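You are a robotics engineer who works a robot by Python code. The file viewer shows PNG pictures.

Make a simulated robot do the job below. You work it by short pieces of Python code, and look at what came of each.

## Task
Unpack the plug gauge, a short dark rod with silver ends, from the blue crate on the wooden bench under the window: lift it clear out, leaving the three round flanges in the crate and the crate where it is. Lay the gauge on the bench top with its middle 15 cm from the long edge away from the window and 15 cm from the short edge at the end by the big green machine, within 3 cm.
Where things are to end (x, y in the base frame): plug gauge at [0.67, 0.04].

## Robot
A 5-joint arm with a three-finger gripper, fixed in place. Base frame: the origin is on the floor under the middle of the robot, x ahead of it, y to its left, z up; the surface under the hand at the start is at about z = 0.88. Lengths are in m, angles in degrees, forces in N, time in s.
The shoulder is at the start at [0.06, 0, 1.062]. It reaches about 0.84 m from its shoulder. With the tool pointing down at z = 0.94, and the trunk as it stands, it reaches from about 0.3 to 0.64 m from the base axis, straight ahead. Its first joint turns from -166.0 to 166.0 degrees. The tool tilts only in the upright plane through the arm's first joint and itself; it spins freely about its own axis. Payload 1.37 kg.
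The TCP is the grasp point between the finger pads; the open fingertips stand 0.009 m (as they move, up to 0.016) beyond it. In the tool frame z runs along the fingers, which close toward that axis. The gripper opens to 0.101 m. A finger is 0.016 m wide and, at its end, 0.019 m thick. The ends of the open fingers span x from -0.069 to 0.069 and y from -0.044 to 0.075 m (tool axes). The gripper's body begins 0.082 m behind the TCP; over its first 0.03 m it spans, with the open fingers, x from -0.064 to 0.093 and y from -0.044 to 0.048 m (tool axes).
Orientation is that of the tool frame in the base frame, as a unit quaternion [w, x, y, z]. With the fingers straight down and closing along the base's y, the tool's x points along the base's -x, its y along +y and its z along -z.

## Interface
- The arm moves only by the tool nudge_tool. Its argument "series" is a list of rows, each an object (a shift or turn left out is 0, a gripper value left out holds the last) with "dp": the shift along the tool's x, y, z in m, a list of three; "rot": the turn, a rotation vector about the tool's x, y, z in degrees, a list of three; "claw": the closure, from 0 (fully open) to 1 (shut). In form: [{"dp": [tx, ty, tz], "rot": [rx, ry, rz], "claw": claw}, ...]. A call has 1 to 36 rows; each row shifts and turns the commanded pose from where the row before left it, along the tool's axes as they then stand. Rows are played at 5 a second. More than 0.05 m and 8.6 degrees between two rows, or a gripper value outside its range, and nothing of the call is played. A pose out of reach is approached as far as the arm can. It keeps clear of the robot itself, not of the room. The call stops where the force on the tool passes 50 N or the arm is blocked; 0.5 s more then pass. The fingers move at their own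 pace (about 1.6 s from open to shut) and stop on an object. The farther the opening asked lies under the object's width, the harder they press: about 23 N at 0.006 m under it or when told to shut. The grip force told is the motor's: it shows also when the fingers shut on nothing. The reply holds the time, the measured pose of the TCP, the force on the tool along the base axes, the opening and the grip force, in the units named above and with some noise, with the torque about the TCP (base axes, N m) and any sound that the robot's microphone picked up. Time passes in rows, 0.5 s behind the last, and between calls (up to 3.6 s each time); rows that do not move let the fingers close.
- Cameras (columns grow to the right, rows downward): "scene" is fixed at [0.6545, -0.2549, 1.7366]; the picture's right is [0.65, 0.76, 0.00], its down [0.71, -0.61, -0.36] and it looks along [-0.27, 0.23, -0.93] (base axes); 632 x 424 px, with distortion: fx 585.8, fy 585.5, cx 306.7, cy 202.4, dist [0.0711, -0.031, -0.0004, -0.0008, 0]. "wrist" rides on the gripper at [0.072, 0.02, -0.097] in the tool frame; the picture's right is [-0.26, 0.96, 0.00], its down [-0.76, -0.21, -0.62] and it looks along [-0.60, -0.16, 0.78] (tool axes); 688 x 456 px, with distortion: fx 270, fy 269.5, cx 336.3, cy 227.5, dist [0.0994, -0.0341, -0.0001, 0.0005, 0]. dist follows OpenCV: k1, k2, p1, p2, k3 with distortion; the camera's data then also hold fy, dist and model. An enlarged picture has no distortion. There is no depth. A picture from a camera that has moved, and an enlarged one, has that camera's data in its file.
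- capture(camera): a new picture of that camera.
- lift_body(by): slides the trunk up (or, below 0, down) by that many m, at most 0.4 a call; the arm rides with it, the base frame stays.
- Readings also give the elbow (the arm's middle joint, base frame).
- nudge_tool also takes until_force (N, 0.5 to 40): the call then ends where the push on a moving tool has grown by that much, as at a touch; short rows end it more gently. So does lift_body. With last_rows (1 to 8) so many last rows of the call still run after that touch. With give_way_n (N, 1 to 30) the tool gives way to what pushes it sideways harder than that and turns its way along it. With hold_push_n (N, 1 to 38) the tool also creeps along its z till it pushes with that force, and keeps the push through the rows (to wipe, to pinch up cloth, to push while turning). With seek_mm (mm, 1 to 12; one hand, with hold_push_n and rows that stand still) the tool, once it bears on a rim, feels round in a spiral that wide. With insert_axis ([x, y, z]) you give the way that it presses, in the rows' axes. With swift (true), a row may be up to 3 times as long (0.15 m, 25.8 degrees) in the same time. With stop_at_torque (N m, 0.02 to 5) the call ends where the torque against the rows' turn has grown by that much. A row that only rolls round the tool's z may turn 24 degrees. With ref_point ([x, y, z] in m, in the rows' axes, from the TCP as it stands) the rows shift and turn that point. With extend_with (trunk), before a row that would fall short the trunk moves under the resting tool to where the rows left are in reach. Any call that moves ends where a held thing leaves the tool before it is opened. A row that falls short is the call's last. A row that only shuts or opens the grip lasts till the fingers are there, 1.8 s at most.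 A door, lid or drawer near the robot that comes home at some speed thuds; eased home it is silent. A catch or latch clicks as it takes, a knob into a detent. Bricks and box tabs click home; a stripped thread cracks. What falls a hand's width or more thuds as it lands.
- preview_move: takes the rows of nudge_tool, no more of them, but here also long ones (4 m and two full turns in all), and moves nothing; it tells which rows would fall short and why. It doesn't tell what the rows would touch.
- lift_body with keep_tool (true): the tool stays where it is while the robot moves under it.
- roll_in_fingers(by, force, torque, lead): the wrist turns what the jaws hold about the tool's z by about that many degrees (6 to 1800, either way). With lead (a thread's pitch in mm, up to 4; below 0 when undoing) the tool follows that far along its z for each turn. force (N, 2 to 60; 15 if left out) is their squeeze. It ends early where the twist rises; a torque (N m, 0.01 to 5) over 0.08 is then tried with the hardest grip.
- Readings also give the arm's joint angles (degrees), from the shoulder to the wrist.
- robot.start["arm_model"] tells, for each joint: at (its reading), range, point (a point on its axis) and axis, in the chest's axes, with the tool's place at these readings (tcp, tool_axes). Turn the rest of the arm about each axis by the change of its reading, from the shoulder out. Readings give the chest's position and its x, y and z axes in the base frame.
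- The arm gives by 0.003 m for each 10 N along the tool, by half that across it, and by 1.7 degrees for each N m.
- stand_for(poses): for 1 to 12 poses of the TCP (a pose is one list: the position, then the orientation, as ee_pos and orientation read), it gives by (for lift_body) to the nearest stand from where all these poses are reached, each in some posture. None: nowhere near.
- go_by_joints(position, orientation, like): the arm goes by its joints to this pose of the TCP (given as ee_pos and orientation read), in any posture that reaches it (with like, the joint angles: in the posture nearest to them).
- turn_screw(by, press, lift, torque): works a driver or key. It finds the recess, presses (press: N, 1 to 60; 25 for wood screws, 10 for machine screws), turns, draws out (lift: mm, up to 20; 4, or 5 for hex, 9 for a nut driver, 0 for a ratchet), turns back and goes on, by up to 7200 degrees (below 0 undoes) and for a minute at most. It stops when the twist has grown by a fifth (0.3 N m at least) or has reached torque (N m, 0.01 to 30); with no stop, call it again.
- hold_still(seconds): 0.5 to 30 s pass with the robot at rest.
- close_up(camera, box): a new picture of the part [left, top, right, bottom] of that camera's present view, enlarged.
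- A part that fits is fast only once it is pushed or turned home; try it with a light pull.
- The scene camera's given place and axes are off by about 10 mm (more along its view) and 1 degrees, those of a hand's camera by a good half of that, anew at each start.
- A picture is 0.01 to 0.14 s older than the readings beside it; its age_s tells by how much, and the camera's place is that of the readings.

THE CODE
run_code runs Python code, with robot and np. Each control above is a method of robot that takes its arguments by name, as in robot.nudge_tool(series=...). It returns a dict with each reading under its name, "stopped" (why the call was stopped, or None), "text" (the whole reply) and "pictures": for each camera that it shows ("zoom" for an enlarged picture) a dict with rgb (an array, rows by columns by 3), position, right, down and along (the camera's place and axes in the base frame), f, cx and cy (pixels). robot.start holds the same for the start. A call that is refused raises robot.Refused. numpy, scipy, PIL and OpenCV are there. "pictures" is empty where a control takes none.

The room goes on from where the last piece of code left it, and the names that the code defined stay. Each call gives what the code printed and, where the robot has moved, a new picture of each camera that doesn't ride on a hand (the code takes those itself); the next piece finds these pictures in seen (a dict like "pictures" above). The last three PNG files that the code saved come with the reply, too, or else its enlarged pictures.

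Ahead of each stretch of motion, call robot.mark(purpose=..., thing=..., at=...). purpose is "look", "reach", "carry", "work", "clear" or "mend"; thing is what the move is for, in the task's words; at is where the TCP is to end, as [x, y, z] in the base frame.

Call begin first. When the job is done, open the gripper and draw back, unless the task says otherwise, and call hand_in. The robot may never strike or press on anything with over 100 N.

Request:
begin()

```text
The code runs in /workdir/runs/start0.
clock: 0.0
ee_pos: [0.4076, -0.074, 1.1855]
orientation: [0.0, 0.0, 1.0, 0.0]
force: [-0.3, -0.2, 0.3]
torque: [0.0, 0.02, -0.04]
grip_width: 0.0984
finger_force: 0.2
joint angles: [12.1, 10.0, 0.0, 80.8, 0.0, 89.2, -12.1]
elbow: [0.1502, -0.0197, 1.3885]
trunk travel left (down, up): [-0.461, 0.129]
chest position: [-0.0001, 0.0015, 1.0621]
chest axes: [[1.0, 0.0, 0.0003], [0.0, 1.0, -0.0005], [-0.0003, 0.0005, 1.0]]
at 0 s; pictures: scene
```

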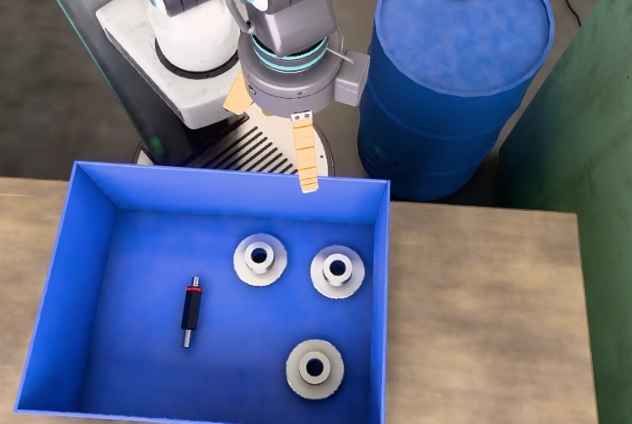

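```python
from PIL import Image
import cv2
s=robot.start
for k,v in s.items():
    if k!='pictures': print(k,v)
for k,p in s['pictures'].items():
    print(k,{a:b for a,b in p.items() if a!='rgb'})
w=robot.capture(camera='wrist'); pw=w['pictures']['wrist']; print({a:b for a,b in pw.items() if a!='rgb'})
Image.fromarray(pw['rgb']).save('w0.png')
sc=robot.capture(camera='scene')['pictures']['scene']
Image.fromarray(sc['rgb']).resize((1264,848),Image.LANCZOS).save('s0.png')
z=robot.close_up(camera='scene',box=[130,260,265,360])['pictures']['zoom']; print({a:b for a,b in z.items() if a!='rgb'},z['rgb'].shape)
Image.fromarray(z['rgb']).save('z0.png')
```

```text
stopped None
text clock: 0.0
ee_pos: [0.4076, -0.074, 1.1855]
orientation: [0.0, 0.0, 1.0, 0.0]
force: [-0.3, -0.2, 0.3]
torque: [0.0, 0.02, -0.04]
grip_width: 0.0984
finger_force: 0.2
joint angles: [12.1, 10.0, 0.0, 80.8, 0.0, 89.2, -12.1]
elbow: [0.1502, -0.0197, 1.3885]
trunk travel left (down, up): [-0.461, 0.129]
chest position: [-0.0001, 0.0015, 1.0621]
chest axes: [[1.0, 0.0, 0.0003], [0.0, 1.0, -0.0005], [-0.0003, 0.0005, 1.0]]
clock 0.0
ee_pos [0.4076, -0.074, 1.1855]
orientation [0.0, 0.0, 1.0, 0.0]
force [-0.3, -0.2, 0.3]
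torque [0.0, 0.02, -0.04]
grip_width 0.0984
finger_force 0.2
joint angles [12.1, 10.0, 0.0, 80.8, 0.0, 89.2, -12.1]
elbow [0.1502, -0.0197, 1.3885]
trunk travel left (down, up) [-0.461, 0.129]
chest position [-0.0001, 0.0015, 1.0621]
chest axes [[1.0, 0.0, 0.0003], [0.0, 1.0, -0.0005], [-0.0003, 0.0005, 1.0]]
arm_model {'at': [12.11, 10.01, 0.0, 80.77, 0.0, 89.22, -12.11], 'range': [[-164.0, 164.0], [-84.0, 118.0], [0.0, 0.0], [2.0, 147.0], [0.0, 0.0], [-115.0, 115.0], [-172.0, 172.0]], 'point': [[0.0603, -0.0005, -0.1563], [0.0603, -0.0006, 0.0001], [0.0776, -0.0043, 0.0998], [0.1515, -0.0203, 0.3266], [0.2344, -0.0381, 0.3604], [0.4094, -0.0756, 0.3579], [0.4094, -0.0756, 0.2879]], 'axis': [[-0.0003, 0.0005, -1.0], [0.2098, 0.9777, 0.0004], [0.0, 0.0, 0.0], [0.2098, 0.9777, 0.0004], [0.0, 0.0, 0.0], [0.2098, 0.9777, 0.0004], [-0.0003, 0.0005, -1.0]], 'slides': [False, False, False, False, False, False, False], 'tcp': [0.4093, -0.0755, 0.123], 'tool_axes': [[-1.0, 0.0001, 0.0003], [0.0001, 1.0, 0.0005], [-0.0003, 0.0005, -1.0]]}
scene {'position': array([ 0.6545, -0.2549,  1.7366]), 'right': array([0.6547, 0.7559, 0.    ]), 'down': array([ 0.7061, -0.6116, -0.3569]), 'along': array([-0.2698,  0.2337, -0.9341]), 'f': 585.8, 'cx': 306.7, 'cy': 202.4, 'fy': 585.5, 'dist': array([ 0.0711, -0.031 , -0.0004, -0.0008,  0.    ]), 'model': 'radial', 'age_s': 0.105}
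wrist {'position': array([ 0.3363, -0.0536,  1.2826]), 'right': array([2.650e-01, 9.643e-01, 2.000e-04]), 'down': array([ 0.7559, -0.2078,  0.6209]), 'along': array([ 0.5987, -0.1644, -0.784 ]), 'f': 270.0, 'cx': 336.3, 'cy': 227.5, 'fy': 269.5, 'dist': array([ 0.0994, -0.0341, -0.0001,  0.0005,  0.    ]), 'model': 'radial', 'age_s': 0.088}
{'position': array([ 0.3363, -0.0536,  1.2826]), 'right': array([2.650e-01, 9.643e-01, 2.000e-04]), 'down': array([ 0.7559, -0.2078,  0.6209]), 'along': array([ 0.5987, -0.1644, -0.784 ]), 'f': 270.0, 'cx': 336.3, 'cy': 227.5, 'fy': 269.5, 'dist': array([ 0.0994, -0.0341, -0.0001,  0.0005,  0.    ]), 'model': 'radial', 'age_s': 0.088}
{'position': array([ 0.6545, -0.2549,  1.7366]), 'right': array([0.6547, 0.7559, 0.    ]), 'down': array([ 0.7061, -0.6116, -0.3569]), 'along': array([-0.2698,  0.2337, -0.9341]), 'f': 2475.6, 'cx': 773.9, 'cy': -241.8, 'age_s': 0.105} (421, 632, 3)
at 0 s; pictures: w0.png, s0.png, z0.png
```

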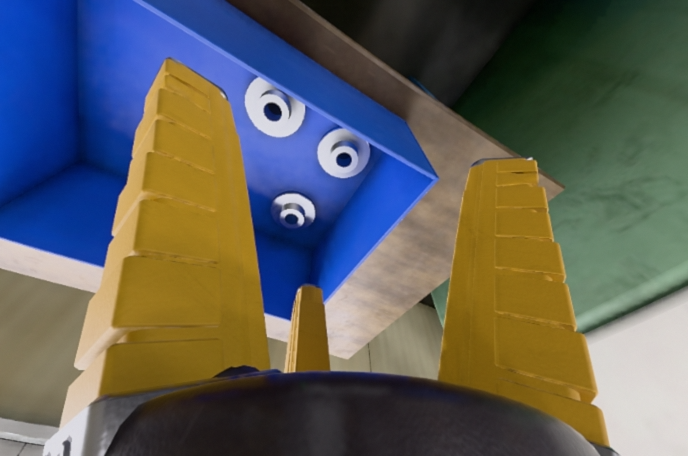

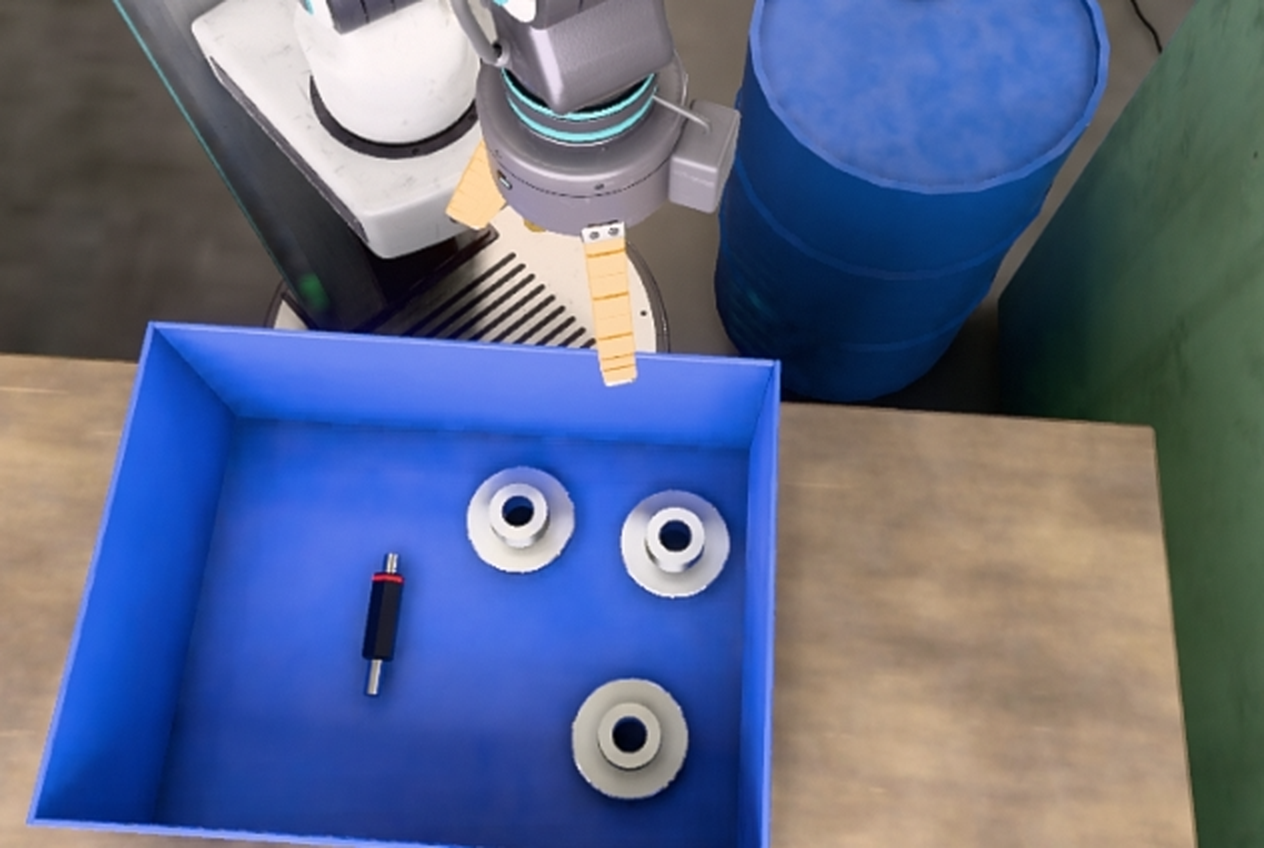

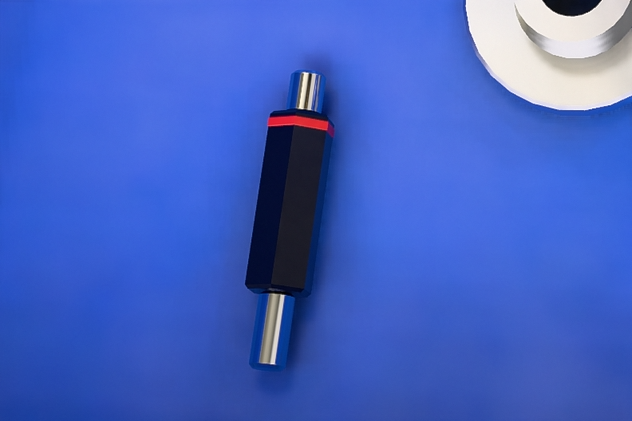

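```python
def ray(p,u,v):
    if 'dist' in p:
        K=np.array([[p['f'],0,p['cx']],[0,p.get('fy',p['f']),p['cy']],[0,0,1]])
        x,y=cv2.undistortPointsIter(np.array([[[u,v]]],float),K,np.array(p['dist']),None,None,(3,100,1e-9))[0,0]
    else: x,y=(u-p['cx'])/p['f'],(v-p['cy'])/p['f']
    d=np.array(p['along'])+x*np.array(p['right'])+y*np.array(p['down'])
    return np.array(p['position']),d/np.linalg.norm(d)
def onz(p,u,v,z):
    o,d=ray(p,u,v); return o+d*(z-o[2])/d[2]
def tri(*rs):
    A=np.zeros((3,3));b=np.zeros(3)
    for o,d in rs:
        M=np.eye(3)-np.outer(d,d);A+=M;b+=M@o
    x=np.linalg.solve(A,b)
    return x,[round(float(np.linalg.norm(np.cross(x-o,d))),4) for o,d in rs]
def proj(p,X):
    X=np.array(X,float)-p['position']; c=np.array([X@p['right'],X@p['down'],X@p['along']])
    K=np.array([[p['f'],0,p['cx']],[0,p.get('fy',p['f']),p['cy']],[0,0,1]])
    return cv2.projectPoints(c.reshape(1,3),np.zeros(3),np.zeros(3),K,np.array(p.get('dist',np.zeros(5)),float))[0].ravel()
np.set_printoptions(precision=4,suppress=True)
for n,a,b in [('f1',(259.5,255.5),(272,111)),('f2',(337.5,268),(344,159)),('f3',(314.5,367.5),(291.5,219)),('rim corner',(389.5,180.5),(438,178)),('bench corner',(577,213.5),(564,188))]:
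    print(n,tri(ray(sc,*a),ray(pw,*b)))
for zz in (0.88,0.89,0.9):
    print(zz,onz(z,308,72,zz),onz(z,268,368,zz),onz(z,302,113,zz),onz(z,278,292,zz))
print('bench',onz(sc,577,213.5,.88),onz(sc,598,423,.88),onz(sc,0,177,.88),onz(sc,392,201,.88))
print('floor',onz(sc,118,208,.885),onz(sc,374,224,.885),onz(sc,79,410,.885))
for zz in (1.0,1.03,1.05): print('rim',[onz(sc,*a,zz) for a in [(74.5,161),(389.5,180.5),(14,412),(385,423)]])
print(proj(sc,[.67,.04,.88]))
```

```text
f1 (array([ 0.4227, -0.159 ,  0.8926]), [0.0089, 0.0089])
f2 (array([ 0.5149, -0.0827,  0.8863]), [0.0074, 0.0074])
f3 (array([ 0.5991, -0.2021,  0.8912]), [0.0074, 0.0074])
rim corner (array([0.4974, 0.018 , 1.0285]), [0.0061, 0.0061])
bench corner (array([0.6951, 0.2766, 0.8423]), [0.0063, 0.0063])
0.88 [ 0.389  -0.2427  0.88  ] [ 0.462  -0.3148  0.88  ] [ 0.3994 -0.2532  0.88  ] [ 0.4438 -0.2969  0.88  ]
0.89 [ 0.3921 -0.2429  0.89  ] [ 0.4643 -0.3141  0.89  ] [ 0.4024 -0.2532  0.89  ] [ 0.4463 -0.2964  0.89  ]
0.9 [ 0.3952 -0.243   0.9   ] [ 0.4665 -0.3134  0.9   ] [ 0.4054 -0.2532  0.9   ] [ 0.4487 -0.2959  0.9   ]
bench [0.6926 0.2611 0.88  ] [0.9035 0.0475 0.88  ] [ 0.0611 -0.3752  0.88  ] [0.4927 0.0619 0.88  ]
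floor [ 0.2254 -0.2674  0.885 ] [0.5029 0.0129 0.885 ] [ 0.4344 -0.4707  0.885 ]
rim [array([ 0.1881, -0.2709,  1.    ]), array([0.4915, 0.0357, 1.    ]), array([ 0.4165, -0.4982,  1.    ]), array([ 0.71 , -0.182,  1.   ])]
rim [array([ 0.2071, -0.2703,  1.03  ]), array([0.4981, 0.0239, 1.03  ]), array([ 0.4262, -0.4883,  1.03  ]), array([ 0.7077, -0.185 ,  1.03  ])]
rim [array([ 0.2197, -0.2698,  1.05  ]), array([0.5026, 0.016 , 1.05  ]), array([ 0.4326, -0.4817,  1.05  ]), array([ 0.7062, -0.187 ,  1.05  ])]
[465.4704 295.2115]
at 0 s; pictures: none, as the robot has not moved
```

```python
from scipy.spatial.transform import Rotation as Rot, Slerp
def q2R(q): return Rot.from_quat([q[1],q[2],q[3],q[0]])
def R2q(R): x,y,z_,w=R.as_quat(); return [w,x,y,z_]
R0=q2R([0,0,1,0]); SH=np.array([0.0602,0.001])
def ori(p,yaw,lean=0):
    a=np.arctan2(p[1]-SH[1],p[0]-SH[0]); t=np.array([np.sin(a),-np.cos(a),0])
    return Rot.from_rotvec(t*np.radians(lean))*Rot.from_euler('z',yaw,degrees=True)*R0
def rows_from(p,R,poses):
    out=[]
    for (p1,R1,c) in poses:
        r={'dp':R.inv().apply(np.array(p1)-p).tolist(),'rot':(R.inv()*R1).as_rotvec(degrees=True).tolist()}
        if c is not None: r['claw']=float(c)
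        out.append(r); p,R=np.array(p1),R1
    return out
print('wrist bench corner',[onz(pw,564,188,zz) for zz in (.87,.88)], 'edge',onz(pw,300,0,.88),'far corner',onz(pw,347,359,.88))
for zz in (.9,.91,.92):
  for a,b in [((259.5,255.5),(272,111)),((337.5,268),(344,159)),((314.5,367.5),(291.5,219))]:
    print(zz,onz(sc,*a,zz),onz(pw,*b,zz))
for lean in (0,2,4,6):
    p=[0.662,0.04,0.9]; R=ori(p,-86.3,lean)
    print(lean,R.apply([0,0,1]),R.apply([0,1,0]),robot.stand_for(poses=[p+R2q(R)])['text'])
ims=[]
for i,b in enumerate([[140,30,260,110],[440,130,560,210],[250,260,370,340]]):
    zz=robot.close_up(camera='wrist',box=b)['pictures']['zoom']; ims.append(zz); Image.fromarray(zz['rgb']).save(f'f{i}.png'); print(zz['f'],zz['cx'],zz['cy'],zz['along'])
```

```text
wrist bench corner [array([0.6709, 0.2486, 0.87  ]), array([0.6628, 0.2413, 0.88  ])] edge [ 0.323  -0.0916  0.88  ] far corner [ 1.138  -0.2407  0.88  ]
0.9 [ 0.4307 -0.1532  0.9   ] [ 0.4156 -0.1638  0.9   ]
0.9 [ 0.5202 -0.0789  0.9   ] [ 0.5052 -0.088   0.9   ]
0.9 [ 0.6036 -0.1965  0.9   ] [ 0.5892 -0.2048  0.9   ]
0.91 [ 0.4334 -0.1544  0.91  ] [ 0.4135 -0.1609  0.91  ]
0.91 [ 0.5218 -0.081   0.91  ] [ 0.5008 -0.0871  0.91  ]
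0.91 [ 0.6042 -0.1972  0.91  ] [ 0.5825 -0.2008  0.91  ]
0.92 [ 0.4361 -0.1557  0.92  ] [ 0.4114 -0.158   0.92  ]
0.92 [ 0.5234 -0.0831  0.92  ] [ 0.4964 -0.0862  0.92  ]
0.92 [ 0.6048 -0.1979  0.92  ] [ 0.5759 -0.1969  0.92  ]
0 [ 0.  0. -1.] [0.9979 0.0645 0.    ] by: None
2 [ 0.0348  0.0023 -0.9994] [0.9973 0.0645 0.0349] by: None
4 [ 0.0696  0.0045 -0.9976] [0.9955 0.0644 0.0698] by: None
6 [ 0.1043  0.0068 -0.9945] [0.9924 0.0642 0.1045] by: None
1580.6 1105.5 1108.4 [ 0.5987 -0.1644 -0.784 ]
1552.6 -559.6 548.4 [ 0.5987 -0.1644 -0.784 ]
1551.1 492.6 -185.1 [ 0.5987 -0.1644 -0.784 ]
at 0 s; pictures: scene, f0.png, f1.png, f2.png
```

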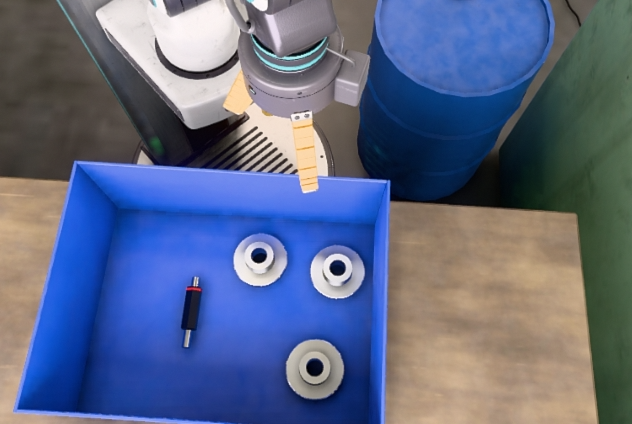

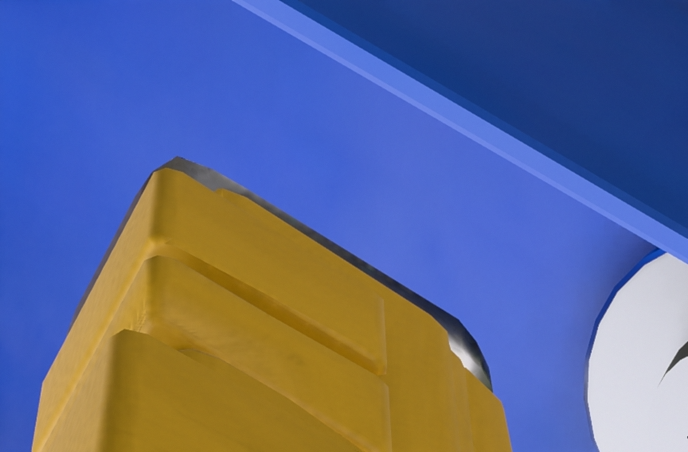

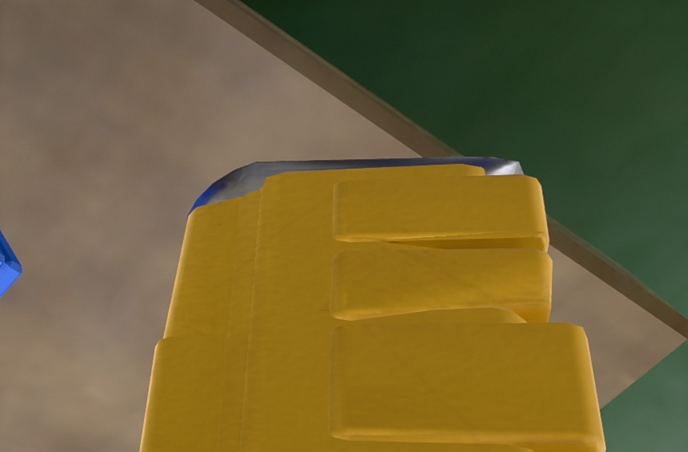

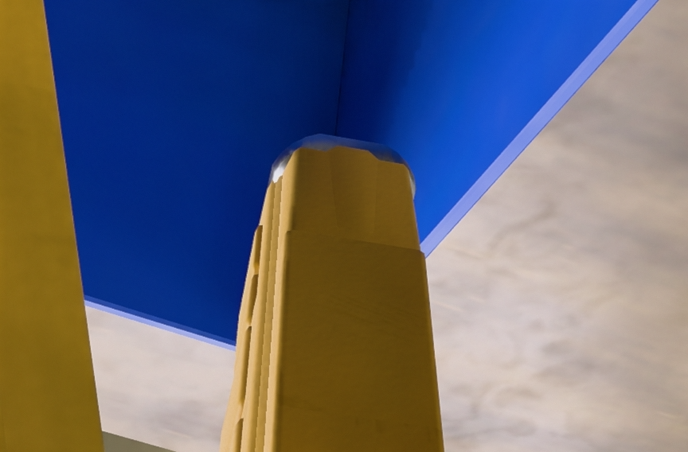

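```python
P0=np.array(s['ee_pos'])
for lean in (0,4,6,8,10,12,15,20):
    p=[0.662,0.04,0.9]; R=ori(p,-86.3,lean)
    print(lean,robot.stand_for(poses=[p+R2q(R)])['text'],'|',robot.preview_move(series=rows_from(P0,R0,[(p,R,None)]))['text'])
def tool(X,p=P0,R=R0): return R.inv().apply(X-p)
for i,pts in enumerate([[(175,157),(470,330)],[(520,160),(240,165)],[(320,135),(400,152)]]):
    print([tool(onz(ims[i],*a,P0[2]-0.008)) for a in pts])
```

```text
0 by: None | would fall short: row 1 (row 1: the arm is stretched; short by 0.005 m and 1.0 degrees; the last pose is in reach with the trunk moved by 0.05 m; with extend_with the robot looks for a place from which the rows are in reach)
4 by: None | every row is in reach
6 by: None | every row is in reach
8 by: 0.1 | every row is in reach
10 by: 0.0 | every row is in reach
12 by: 0.0 | would fall short: row 1 (row 1: the arm can't take that pose from this posture; short by 0.278 m and 61.0 degrees; another posture of the arm reaches the last pose; with extend_with the robot looks for a place from which the rows are in reach)
15 by: 0.0 | would fall short: row 1 (row 1: the arm can't take that pose from this posture; short by 0.314 m and 70.0 degrees; another posture of the arm reaches the last pose; with extend_with the robot looks for a place from which the rows are in reach)
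20 by: 0.0 | would fall short: row 1 (row 1: the arm can't take that pose from this posture; short by 0.338 m and 76.0 degrees; another posture of the arm reaches the last pose; with extend_with the robot looks for a place from which the rows are in reach)
[array([ 0.0724, -0.0347,  0.008 ]), array([ 0.0597, -0.023 ,  0.008 ])]
[array([0.0048, 0.0829, 0.008 ]), array([0.0098, 0.0634, 0.008 ])]
[array([-0.0449, -0.03  ,  0.008 ]), array([-0.0497, -0.0229,  0.008 ])]
at 0 s; pictures: scene
```

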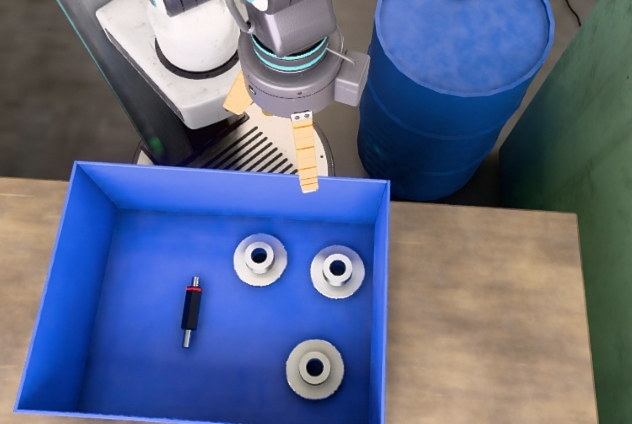

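```python
from math import comb
def bez(P,t):
    P=np.array(P,float);n=len(P)-1
    return sum(comb(n,i)*(1-t)**(n-i)*t**i*P[i] for i in range(n+1))
def ss(t): t=np.clip(t,0,1); return t*t*(3-2*t)
def show(r): print({k:r[k] for k in ('stopped','ee_pos','orientation','force','torque','grip_width','finger_force','joint angles','chest position') if k in r})
H=np.array([0.406,-0.289,0.985]); yaw=-44.6
N=14; poses=[]
for i in range(1,N+1):
    t=ss(i/N); p=bez([P0,[H[0],H[1],1.16],H],t)
    poses.append((p,ori(p,yaw*ss(i/(N-3))),0.35*ss(i/(N-3))))
rows=rows_from(P0,R0,poses)
print(max(np.linalg.norm(r['dp']) for r in rows),max(np.linalg.norm(r['rot']) for r in rows))
pv=robot.preview_move(series=rows)['text']; print(pv)
if 'every row' in pv:
    robot.mark(purpose='reach',thing='plug gauge',at=[0.406,-0.289,0.9])
    r=robot.nudge_tool(series=rows); show(r)
    cp,cR=poses[-1][0],poses[-1][1]
    w=robot.capture(camera='wrist'); pw1=w['pictures']['wrist']; print(w['text'])
    Image.fromarray(pw1['rgb']).resize((1376,912),Image.LANCZOS).save('w1.png')
```

```text
0.03282191385670275 6.065063861758074
every row is in reach
{'stopped': None, 'ee_pos': [0.4071, -0.2899, 0.9844], 'orientation': [0.002, 0.379, 0.925, -0.001], 'force': [0.3, -0.2, 0.2], 'torque': [-0.01, 0.0, -0.01], 'grip_width': 0.064, 'finger_force': 1.9, 'joint angles': [39.8, 32.3, 0.0, 89.7, 0.0, 57.9, 4.8], 'chest position': [-0.0006, -0.0009, 1.0622]}
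taken
at 3 s; pictures: scene, w1.png
```

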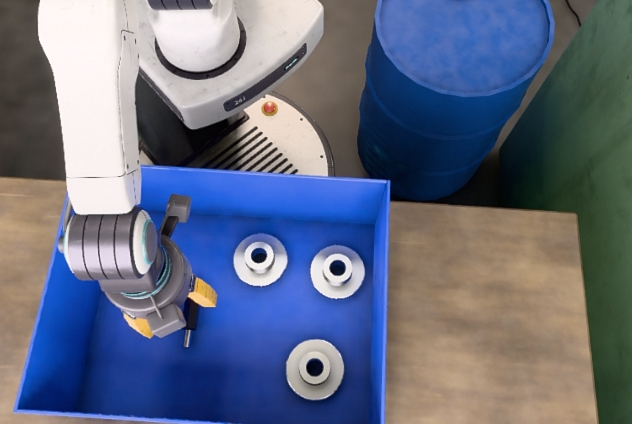

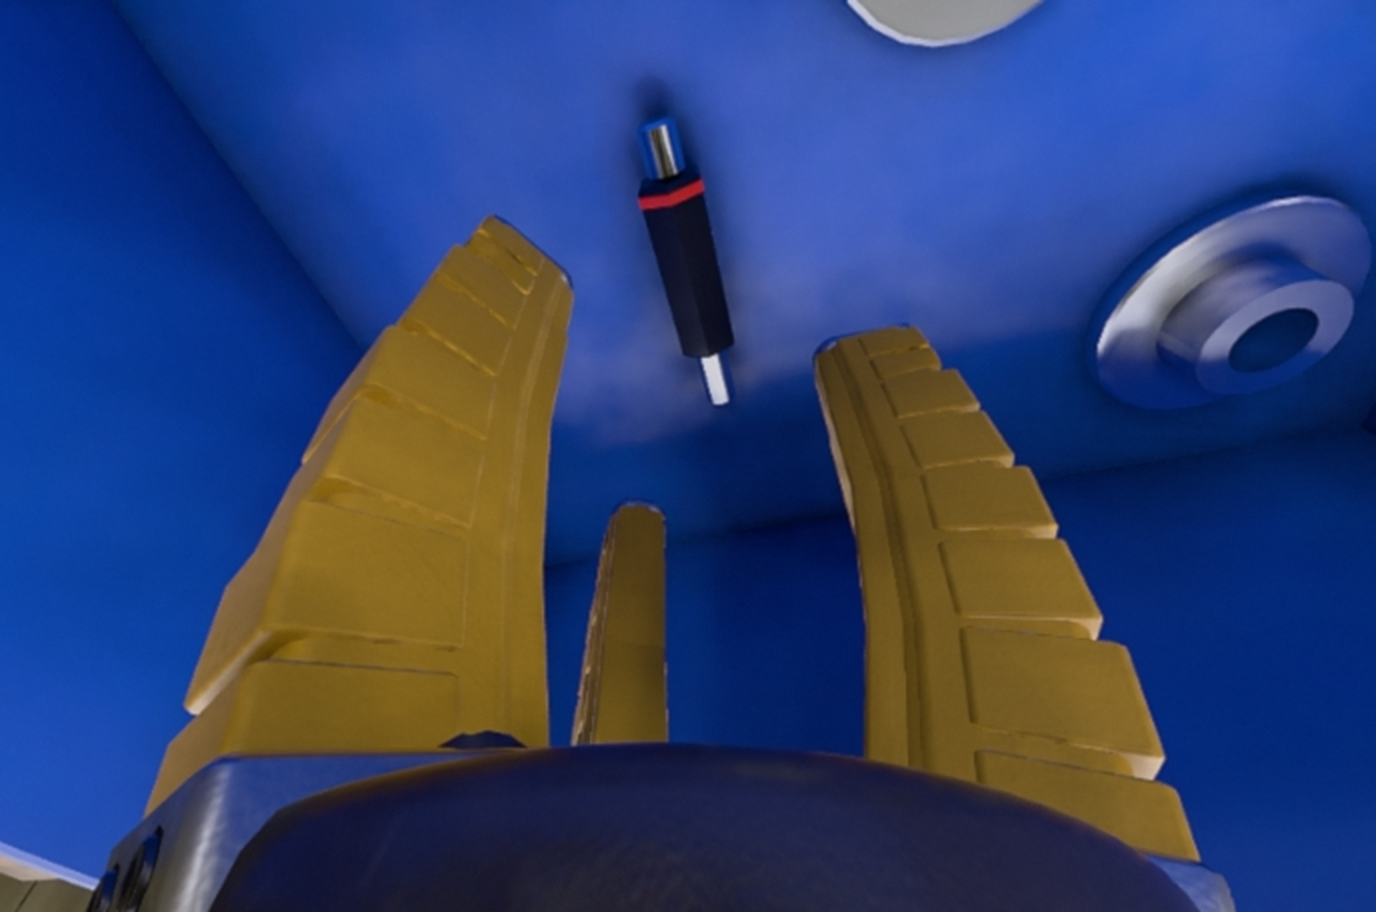

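```python
P1=np.array(r['ee_pos']);R1=q2R(r['orientation'])
zg=robot.close_up(camera='wrist',box=[220,45,470,211])['pictures']['zoom']; Image.fromarray(zg['rgb']).resize((1376,912),Image.LANCZOS).save('zg.png'); print(zg['rgb'].shape)
zs=robot.close_up(camera='scene',box=[100,255,250,355])['pictures']['zoom']; Image.fromarray(zs['rgb']).resize((1264,842),Image.LANCZOS).save('zs.png'); print(zs['rgb'].shape)
print('f3',tri(ray(pw,291.5,219),ray(pw1,636,170)))
print('floor corner far right',tri(ray(pw,314,249),ray(pw1,682,213)))
for zz in (.88,.89,.9):
    a,b=onz(pw1,335,90,zz),onz(pw1,353,172,zz)
    print(zz,a,b,tool(a,P1,R1),tool(b,P1,R1),np.linalg.norm(a-b))
for a in [(247,108),(283,138),(454,162),(412,172),(319,251)]:
    print(tool(onz(pw1,*a,P1[2]-0.013),P1,R1))
```

```text
(452, 688, 3)
(421, 632, 3)
f3 (array([ 0.5839, -0.2019,  0.9095]), [0.0011, 0.0011])
floor corner far right (array([ 0.6869, -0.1994,  0.8834]), [0.0047, 0.0047])
0.88 [ 0.3898 -0.262   0.88  ] [ 0.4323 -0.3065  0.88  ] [0.0324 0.0078 0.1043] [-0.0292  0.0059  0.1045] 0.06157885754951472
0.89 [ 0.3888 -0.2601  0.89  ] [ 0.4292 -0.3025  0.89  ] [0.0344 0.0084 0.0942] [-0.0241  0.0066  0.0945] 0.05853942726572821
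0.9 [ 0.3878 -0.2583  0.9   ] [ 0.4261 -0.2984  0.9   ] [0.0364 0.009  0.0842] [-0.0191  0.0073  0.0845] 0.055499996981941656
[ 0.0533 -0.0208  0.0128]
[ 0.0393 -0.0121  0.0128]
[0.0093 0.0552 0.0129]
[0.0095 0.0376 0.0129]
[-0.0258 -0.0175  0.0131]
at 3 s; pictures: zg.png, zs.png
```

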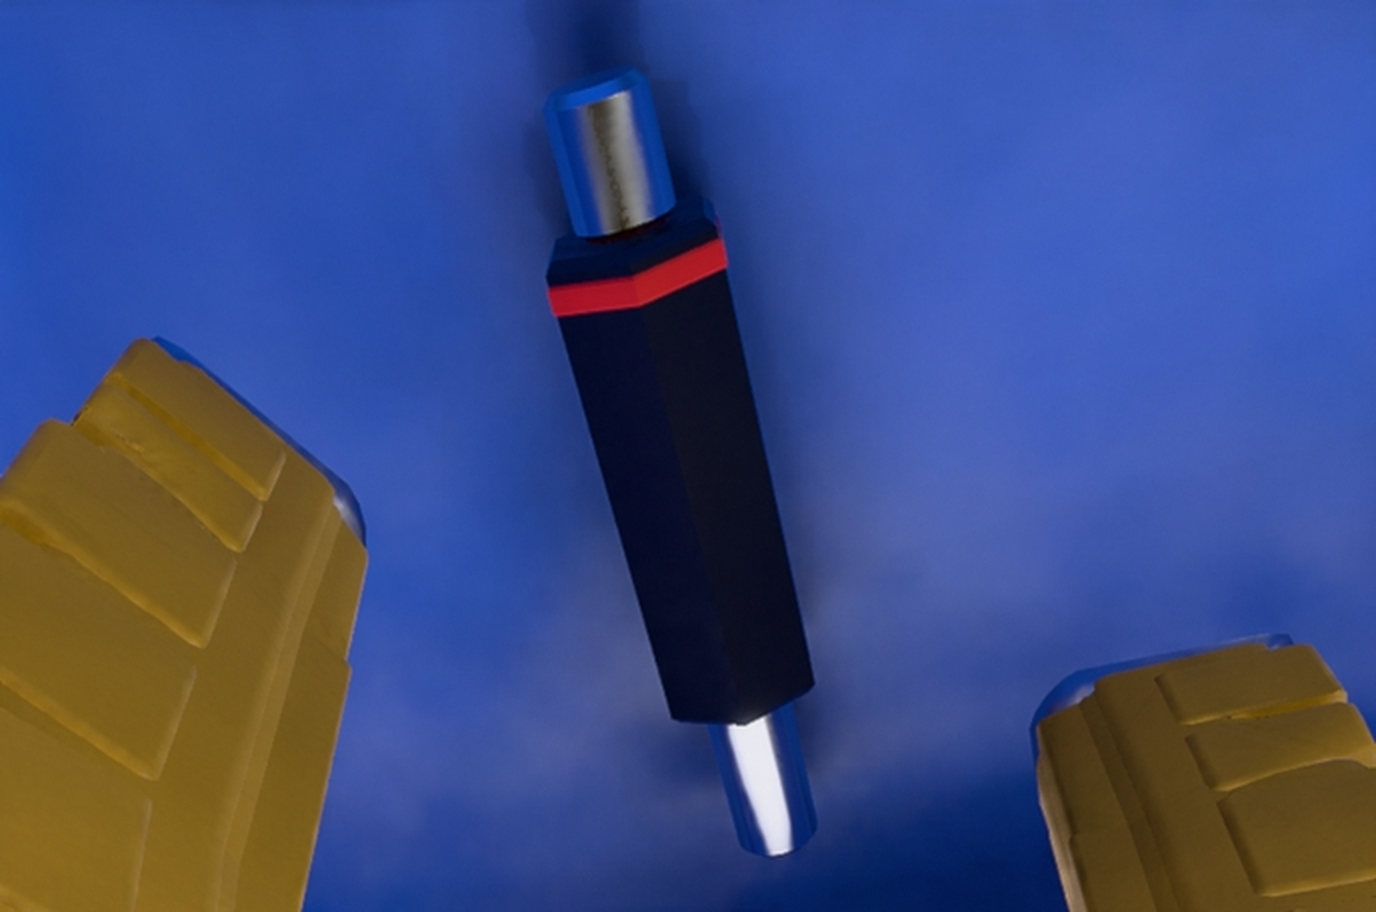

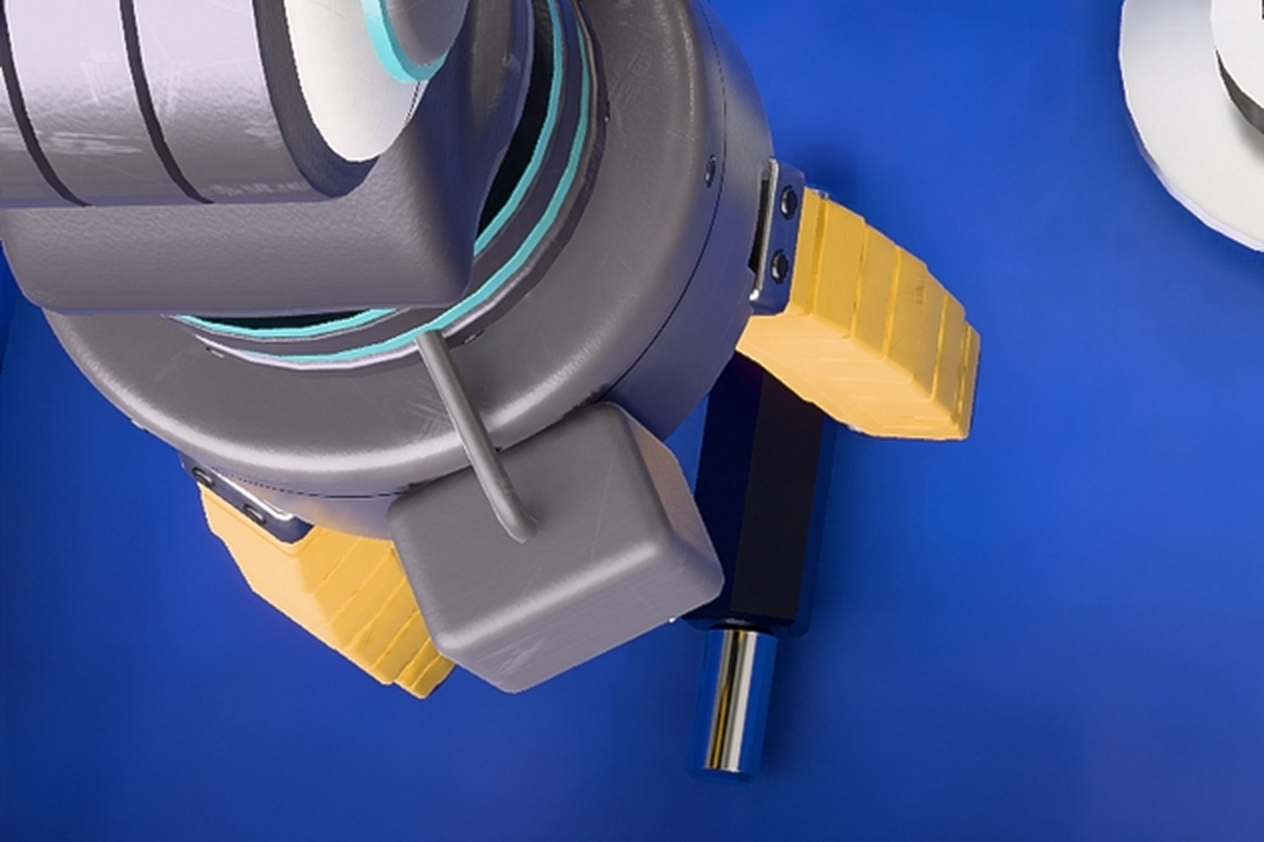

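```python
from scipy.optimize import least_squares
def adj(p,x,Rt=None):
    q=dict(p); dt,dr=x[:3],x[3:6]
    if Rt is not None: dt,dr=Rt.apply(dt),Rt.apply(dr)
    D=Rot.from_rotvec(dr); q['position']=np.array(p['position'])+dt
    for k in ('right','down','along'): q[k]=D.apply(np.array(p[k]))
    return q
C={'sc':(sc,None),'z':(z,None),'zs':(zs,None),'pw':(pw,R0),'pw1':(pw1,R1),'zg':(zg,R1),'i0':(ims[0],R0),'i1':(ims[1],R0),'i2':(ims[2],R0)}
def cam(n,x): p,Rt=C[n]; return adj(p,x[:6]) if Rt is None else adj(p,x[6:12],Rt)
obs={'f1':[('sc',259.5,255.5,1),('pw',273,108,1.5)],'f2':[('sc',337.5,268,1),('pw',344,159,1.5)],
 'f3':[('sc',314.5,367.5,1),('pw',291.5,218.5,1),('pw1',636.5,170,1.5)],
 'rim':[('sc',389.5,180.5,1),('i1',22,268,4)],'bench':[('sc',577,213.5,1),('i1',690,338,6)],
 'red':[('z',294,125,2),('zg',320,153,1.5)],'end':[('z',272,284,3),('zg',372,362,2)],
 'tipA':[('zs',484,219,3),('zg',662,340,30)]}
obs.pop('tipA')
names=list(obs)
X0=np.concatenate([tri(*[ray(C[c][0],u,v) for c,u,v,_ in obs[n]])[0] for n in names])
def res(x):
    out=list(x[:3]/.008)+list(x[3:6]/np.radians(.7))+list(x[6:9]/.004)+list(x[9:12]/np.radians(.4))
    for i,n in enumerate(names):
        for c,u,v,sg in obs[n]: out+=list((proj(cam(c,x),x[18+3*i:21+3*i])-[u,v])/sg)
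    # fingertip outer corners (radius, half width, z) at both openings
    for (P,R,k,items,pri) in [(P0,R0,12,[('i0',-30,1,175,157),('i1',90,-1,520,160)],[.075,.007,.006]),(P1,R1,15,[('zg',-30,1,78,168),('zg',90,-1,644,317),('zs',90,1,484,219),('zs',90,-1,490,165)],[.052,.007,.013])]:
        rr,hw,zz=x[k:k+3]; out+=list((x[k:k+3]-pri)/[.002 if k==12 else .005,.001,.003])
        for c,ang,sg,u,v in items:
            X=P+R.apply(Rot.from_euler('z',ang,degrees=True).apply([rr,sg*hw,zz]))
            out+=list((proj(cam(c,x),X)-[u,v])/5)
    return np.array(out)
x0=np.concatenate([np.zeros(12),[.075,.007,.006,.052,.007,.013],X0])
sol=least_squares(res,x0,x_scale=.01); xs=sol.x; sd=np.sqrt(np.diag(np.linalg.inv(sol.jac.T@sol.jac)))
print(sol.cost,xs[:18]); print(np.round(sol.fun,1))
for i,n in enumerate(names): print(n,xs[18+3*i:21+3*i],sd[18+3*i:21+3*i])
g=cam('zg',xs); zt=xs[18+3*5+2]
for zz in (zt-.004,zt,zt+.004):
    a,b=onz(g,316,129,zz),onz(g,372,362,zz); print(zz,a,b,(a+b)/2,np.linalg.norm(a-b),np.degrees(np.arctan2(*(b-a)[[1,0]])),'w',np.linalg.norm(onz(g,277,158,zz-.006)-onz(g,364,133,zz-.006)))
g=cam('z',xs); a,b=onz(g,308,72,zt-.012),onz(g,268,368,zt-.012); print(a,b,(a+b)/2,np.degrees(np.arctan2(*(b-a)[[1,0]])))
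```

```text
7.383670735263575 [-0.0067  0.0001 -0.0091 -0.0112  0.0119 -0.0016 -0.0019 -0.0009  0.0024
  0.0029 -0.0043  0.0012  0.0766  0.0075  0.0022  0.0545  0.0072  0.0142]
[-0.8  0.  -1.1 -0.9  1.  -0.1 -0.5 -0.2  0.6  0.4 -0.6  0.2 -0.   0.
  0.   0.   0.2 -0.1 -0.3 -0.1  0.7 -0.5 -0.5  0.6 -0.3 -0.1 -0.3  0.2
  0.2  0.  -0.3  0.4  0.5  0.   0.1 -0.  -0.   0.  -0.4  0.   0.2 -0.1
  0.8  0.5 -1.3 -0.3 -0.2 -0.6  0.1  0.5  0.2  0.4  1.1  0.3  1.2 -0.2
 -0.  -0.8 -0.1  0.7]
f1 [ 0.4159 -0.1629  0.8988] [0.0016 0.0015 0.0051]
f2 [ 0.5061 -0.0903  0.9036] [0.0018 0.0018 0.0052]
f3 [ 0.5881 -0.2054  0.9057] [0.0018 0.0014 0.0027]
rim [0.4887 0.0071 1.0424] [0.0017 0.0013 0.0034]
bench [0.6765 0.2476 0.8699] [0.0042 0.0044 0.0069]
red [ 0.3923 -0.2665  0.9007] [0.0006 0.0009 0.0039]
end [ 0.4302 -0.3047  0.9012] [0.001  0.0012 0.0032]
0.8967259294850966 [ 0.3896 -0.2635  0.8967] [ 0.4317 -0.3067  0.8967] [ 0.4106 -0.2851  0.8967] 0.06037193016199305 -45.73184845678485 w 0.021071202980887726
0.9007259294850966 [ 0.3891 -0.2627  0.9007] [ 0.4304 -0.305   0.9007] [ 0.4097 -0.2838  0.9007] 0.059056059702469244 -45.73184845678485 w 0.020626473711586636
0.9047259294850966 [ 0.3887 -0.2619  0.9047] [ 0.429  -0.3032  0.9047] [ 0.4088 -0.2825  0.9047] 0.05774018924294543 -45.731848456784846 w 0.020181744442285467
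[ 0.3768 -0.2518  0.8887] [ 0.4485 -0.3227  0.8887] [ 0.4127 -0.2873  0.8887] -44.71207918866765
at 3 s; pictures: none, as the robot has not moved
```

```python
G=np.array([0.4043,-0.2884,0.899]); yawg=-45.3
N=7; poses=[]
for i in range(1,N+1):
    t=ss(i/N); p=cp+(G-cp)*t; poses.append((p,ori(p,yaw+(yawg-yaw)*t),None))
robot.mark(purpose='reach',thing='plug gauge',at=G.tolist())
r=robot.nudge_tool(series=rows_from(cp,cR,poses)); show(r); cp,cR=poses[-1][:2]
P2=np.array(r['ee_pos']);R2=q2R(r['orientation'])
pw2=robot.capture(camera='wrist')['pictures']['wrist']
Image.fromarray(pw2['rgb']).resize((1376,912),Image.LANCZOS).save('w2.png')
g=adj(pw2,xs[6:12],R2); print(2*proj(g,xs[33:36]),2*proj(g,xs[36:39]))
```

```text
{'stopped': None, 'ee_pos': [0.4064, -0.2887, 0.9002], 'orientation': [0.001, 0.383, 0.924, 0.0], 'force': [-0.4, 0.8, 5.2], 'torque': [0.07, 0.09, -0.02], 'grip_width': 0.064, 'finger_force': 3.1, 'joint angles': [39.9, 39.6, 0.0, 96.3, 0.0, 44.0, 5.2], 'chest position': [-0.0006, -0.0009, 1.0623]}
[675.0642 337.1549] [731.508  527.9606]
at 5 s; pictures: scene, w2.png
```

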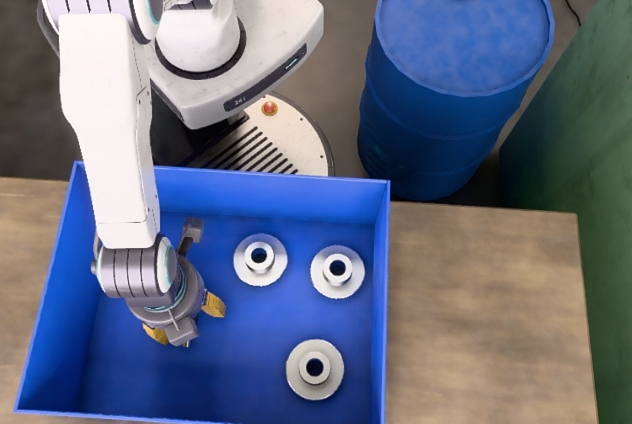

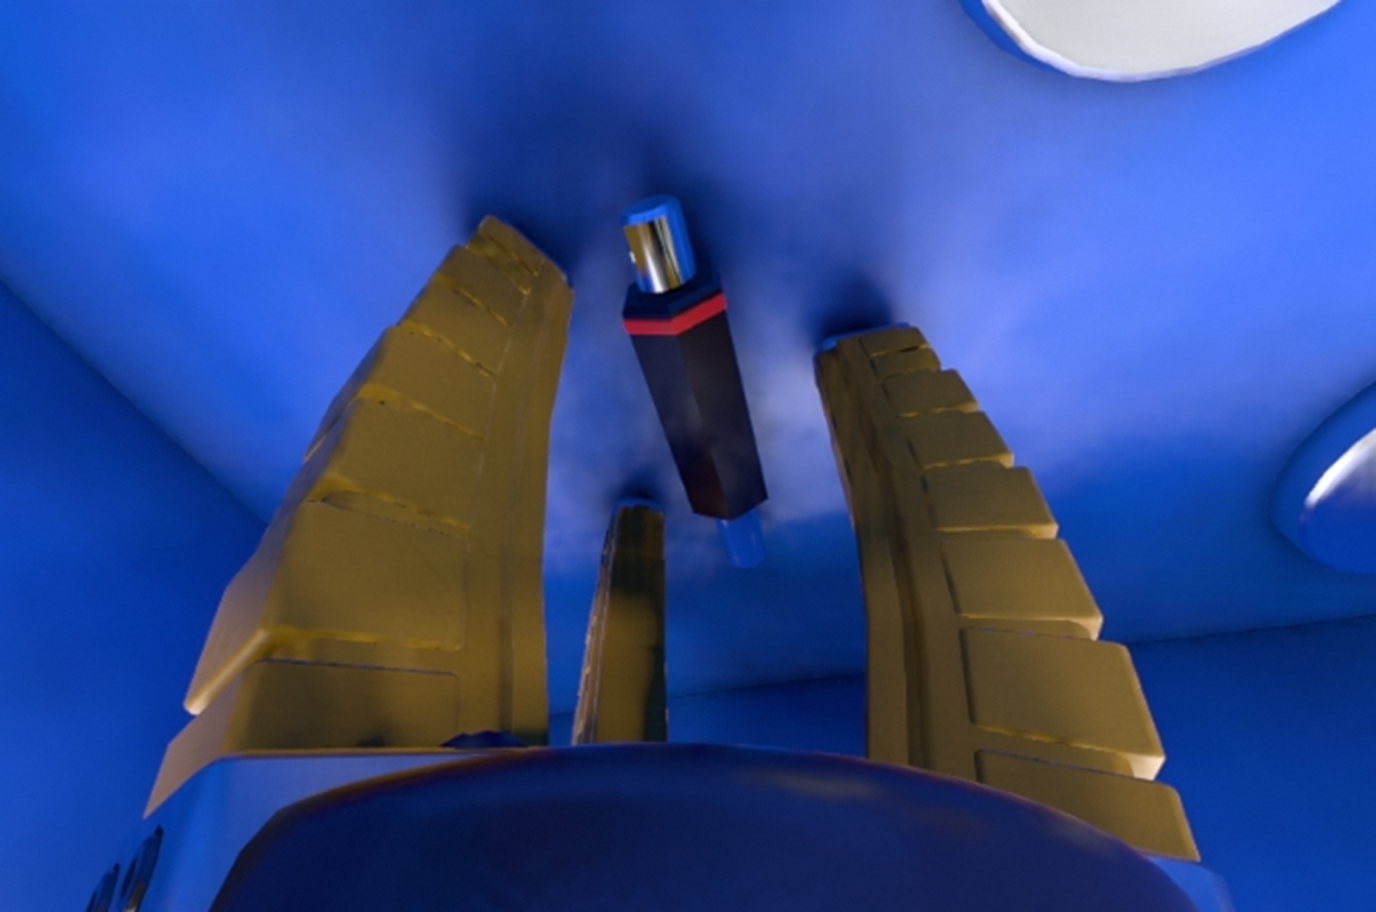

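```python
G2=cp+cR.apply([0.002,0,-0.004])
robot.mark(purpose='reach',thing='plug gauge',at=G2.tolist())
rows=rows_from(cp,cR,[(G2,cR,0.45)])+[{'claw':1.0}]
r=robot.nudge_tool(series=rows); show(r); print(r['text']); cp=G2
P3=np.array(r['ee_pos']);R3=q2R(r['orientation'])
pw3=robot.capture(camera='wrist')['pictures']['wrist']
Image.fromarray(pw3['rgb']).resize((1376,912),Image.LANCZOS).save('w3.png')
```

```text
{'stopped': 'stopped in row 2: the held thing left the tool; the commanded pose is now the measured one', 'ee_pos': [0.406, -0.2872, 0.9016], 'orientation': [0.001, 0.384, 0.923, 0.001], 'force': [-0.8, -0.9, 0.0], 'torque': [-0.03, -0.03, -0.03], 'grip_width': 0.0404, 'finger_force': 3.2, 'joint angles': [39.8, 39.2, 0.0, 96.7, 0.0, 44.1, 5.3], 'chest position': [-0.0005, -0.0009, 1.0621]}
clock: 5.8
ee_pos: [0.406, -0.2872, 0.9016]
orientation: [0.001, 0.384, 0.923, 0.001]
force: [-0.8, -0.9, 0.0]
torque: [-0.03, -0.03, -0.03]
grip_width: 0.0404
finger_force: 3.2
joint angles: [39.8, 39.2, 0.0, 96.7, 0.0, 44.1, 5.3]
elbow: [0.243, -0.1519, 1.3047]
joints allow a turn about the tool's z of: [160.0, -170.0]
trunk travel left (down, up): [-0.461, 0.129]
chest position: [-0.0005, -0.0009, 1.0621]
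chest axes: [[1.0, 0.0, 0.0001], [0.0, 1.0, 0.0001], [-0.0001, -0.0001, 1.0]]
stopped in row 2: the held thing left the tool; the commanded pose is now the measured one
at 6 s; pictures: scene, w3.png
```

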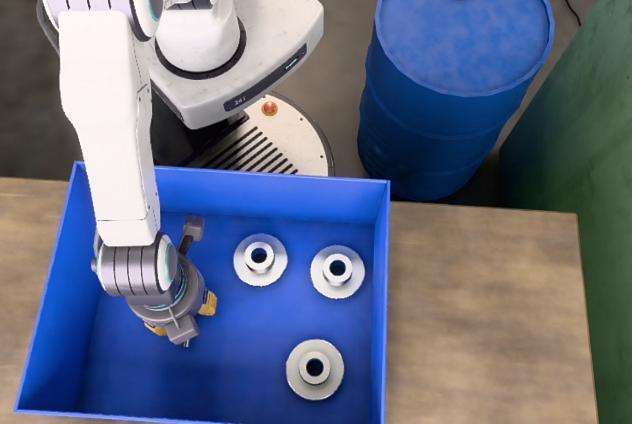

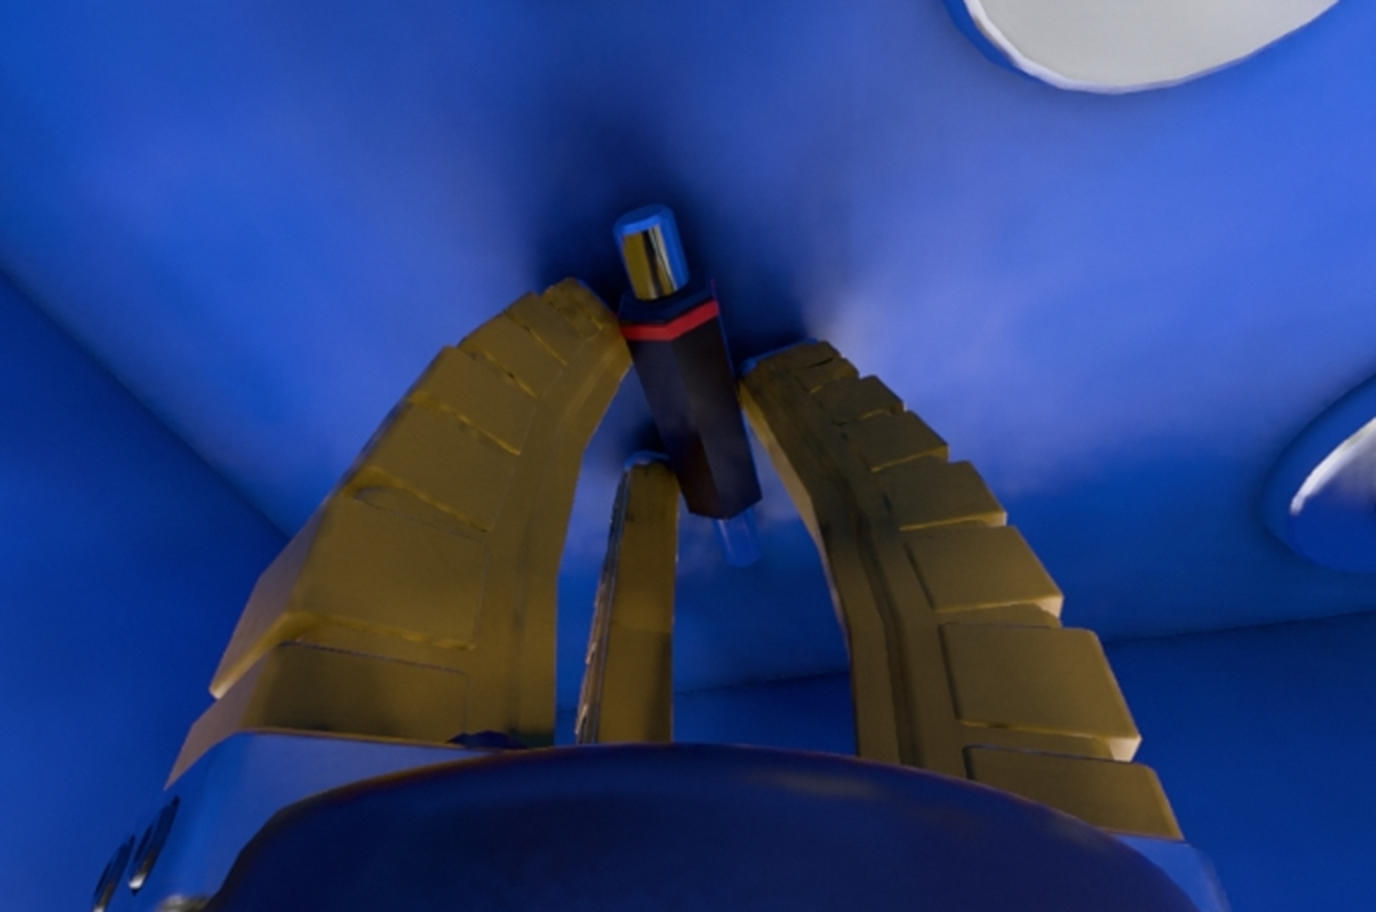

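```python
r=robot.nudge_tool(series=[{'claw':1.0}]); show(r)
P3=np.array(r['ee_pos']);R3=q2R(r['orientation'])
pw3=robot.capture(camera='wrist')['pictures']['wrist']
Image.fromarray(pw3['rgb']).resize((1376,912),Image.LANCZOS).save('w3.png')
# refit with the known floor height
obs['red'].append(('pw2',337.5,167.5,1)); obs['end'].append(('pw2',364,260,1)); C['pw2']=(pw2,R2)
def res2(x): return np.concatenate([res(x),[(x[18+3*4+2]-0.881)/.002,(x[35]-.9085)/.002,(x[38]-.9085)/.002]])
sol=least_squares(res2,xs,x_scale=.01); xs=sol.x; print(sol.cost,xs[:18])
for i,n in enumerate(names): print(n,xs[18+3*i:21+3*i])
g=cam('sc',xs); c0,c1,c2=[onz(g,*a,.881) for a in [(577,213.5),(598,423),(0,177)]]
un=lambda v:v/np.linalg.norm(v)
print(c0,un(c1-c0),un(c2-c0),'target',c0+.15*un(c1-c0)+.15*un(c2-c0))
```

```text
{'stopped': None, 'ee_pos': [0.4051, -0.288, 0.9038], 'orientation': [0.001, 0.384, 0.923, -0.001], 'force': [0.7, 1.0, 4.0], 'torque': [0.06, -0.04, 0.02], 'grip_width': 0.0228, 'finger_force': 25.8, 'joint angles': [39.8, 39.0, 0.0, 96.6, 0.0, 44.3, 5.3], 'chest position': [-0.0007, -0.0007, 1.0622]}
16.151189560450163 [-0.004   0.0012 -0.0072 -0.0108  0.0167  0.0031 -0.0014 -0.0008 -0.0041
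  0.0032 -0.0025  0.0015  0.0778  0.007  -0.0021  0.055   0.007   0.0099]
f1 [ 0.4149 -0.1629  0.9044]
f2 [ 0.5048 -0.0903  0.9101]
f3 [ 0.5869 -0.2049  0.9123]
rim [0.4877 0.007  1.0485]
bench [0.6722 0.2443 0.8805]
red [ 0.3918 -0.266   0.9066]
end [ 0.4296 -0.3045  0.9054]
[0.6724 0.2448 0.881 ] [ 0.7035 -0.7107  0.    ] [-0.7077 -0.7065  0.    ] target [0.6717 0.0322 0.881 ]
at 7 s; pictures: scene, w3.png
```

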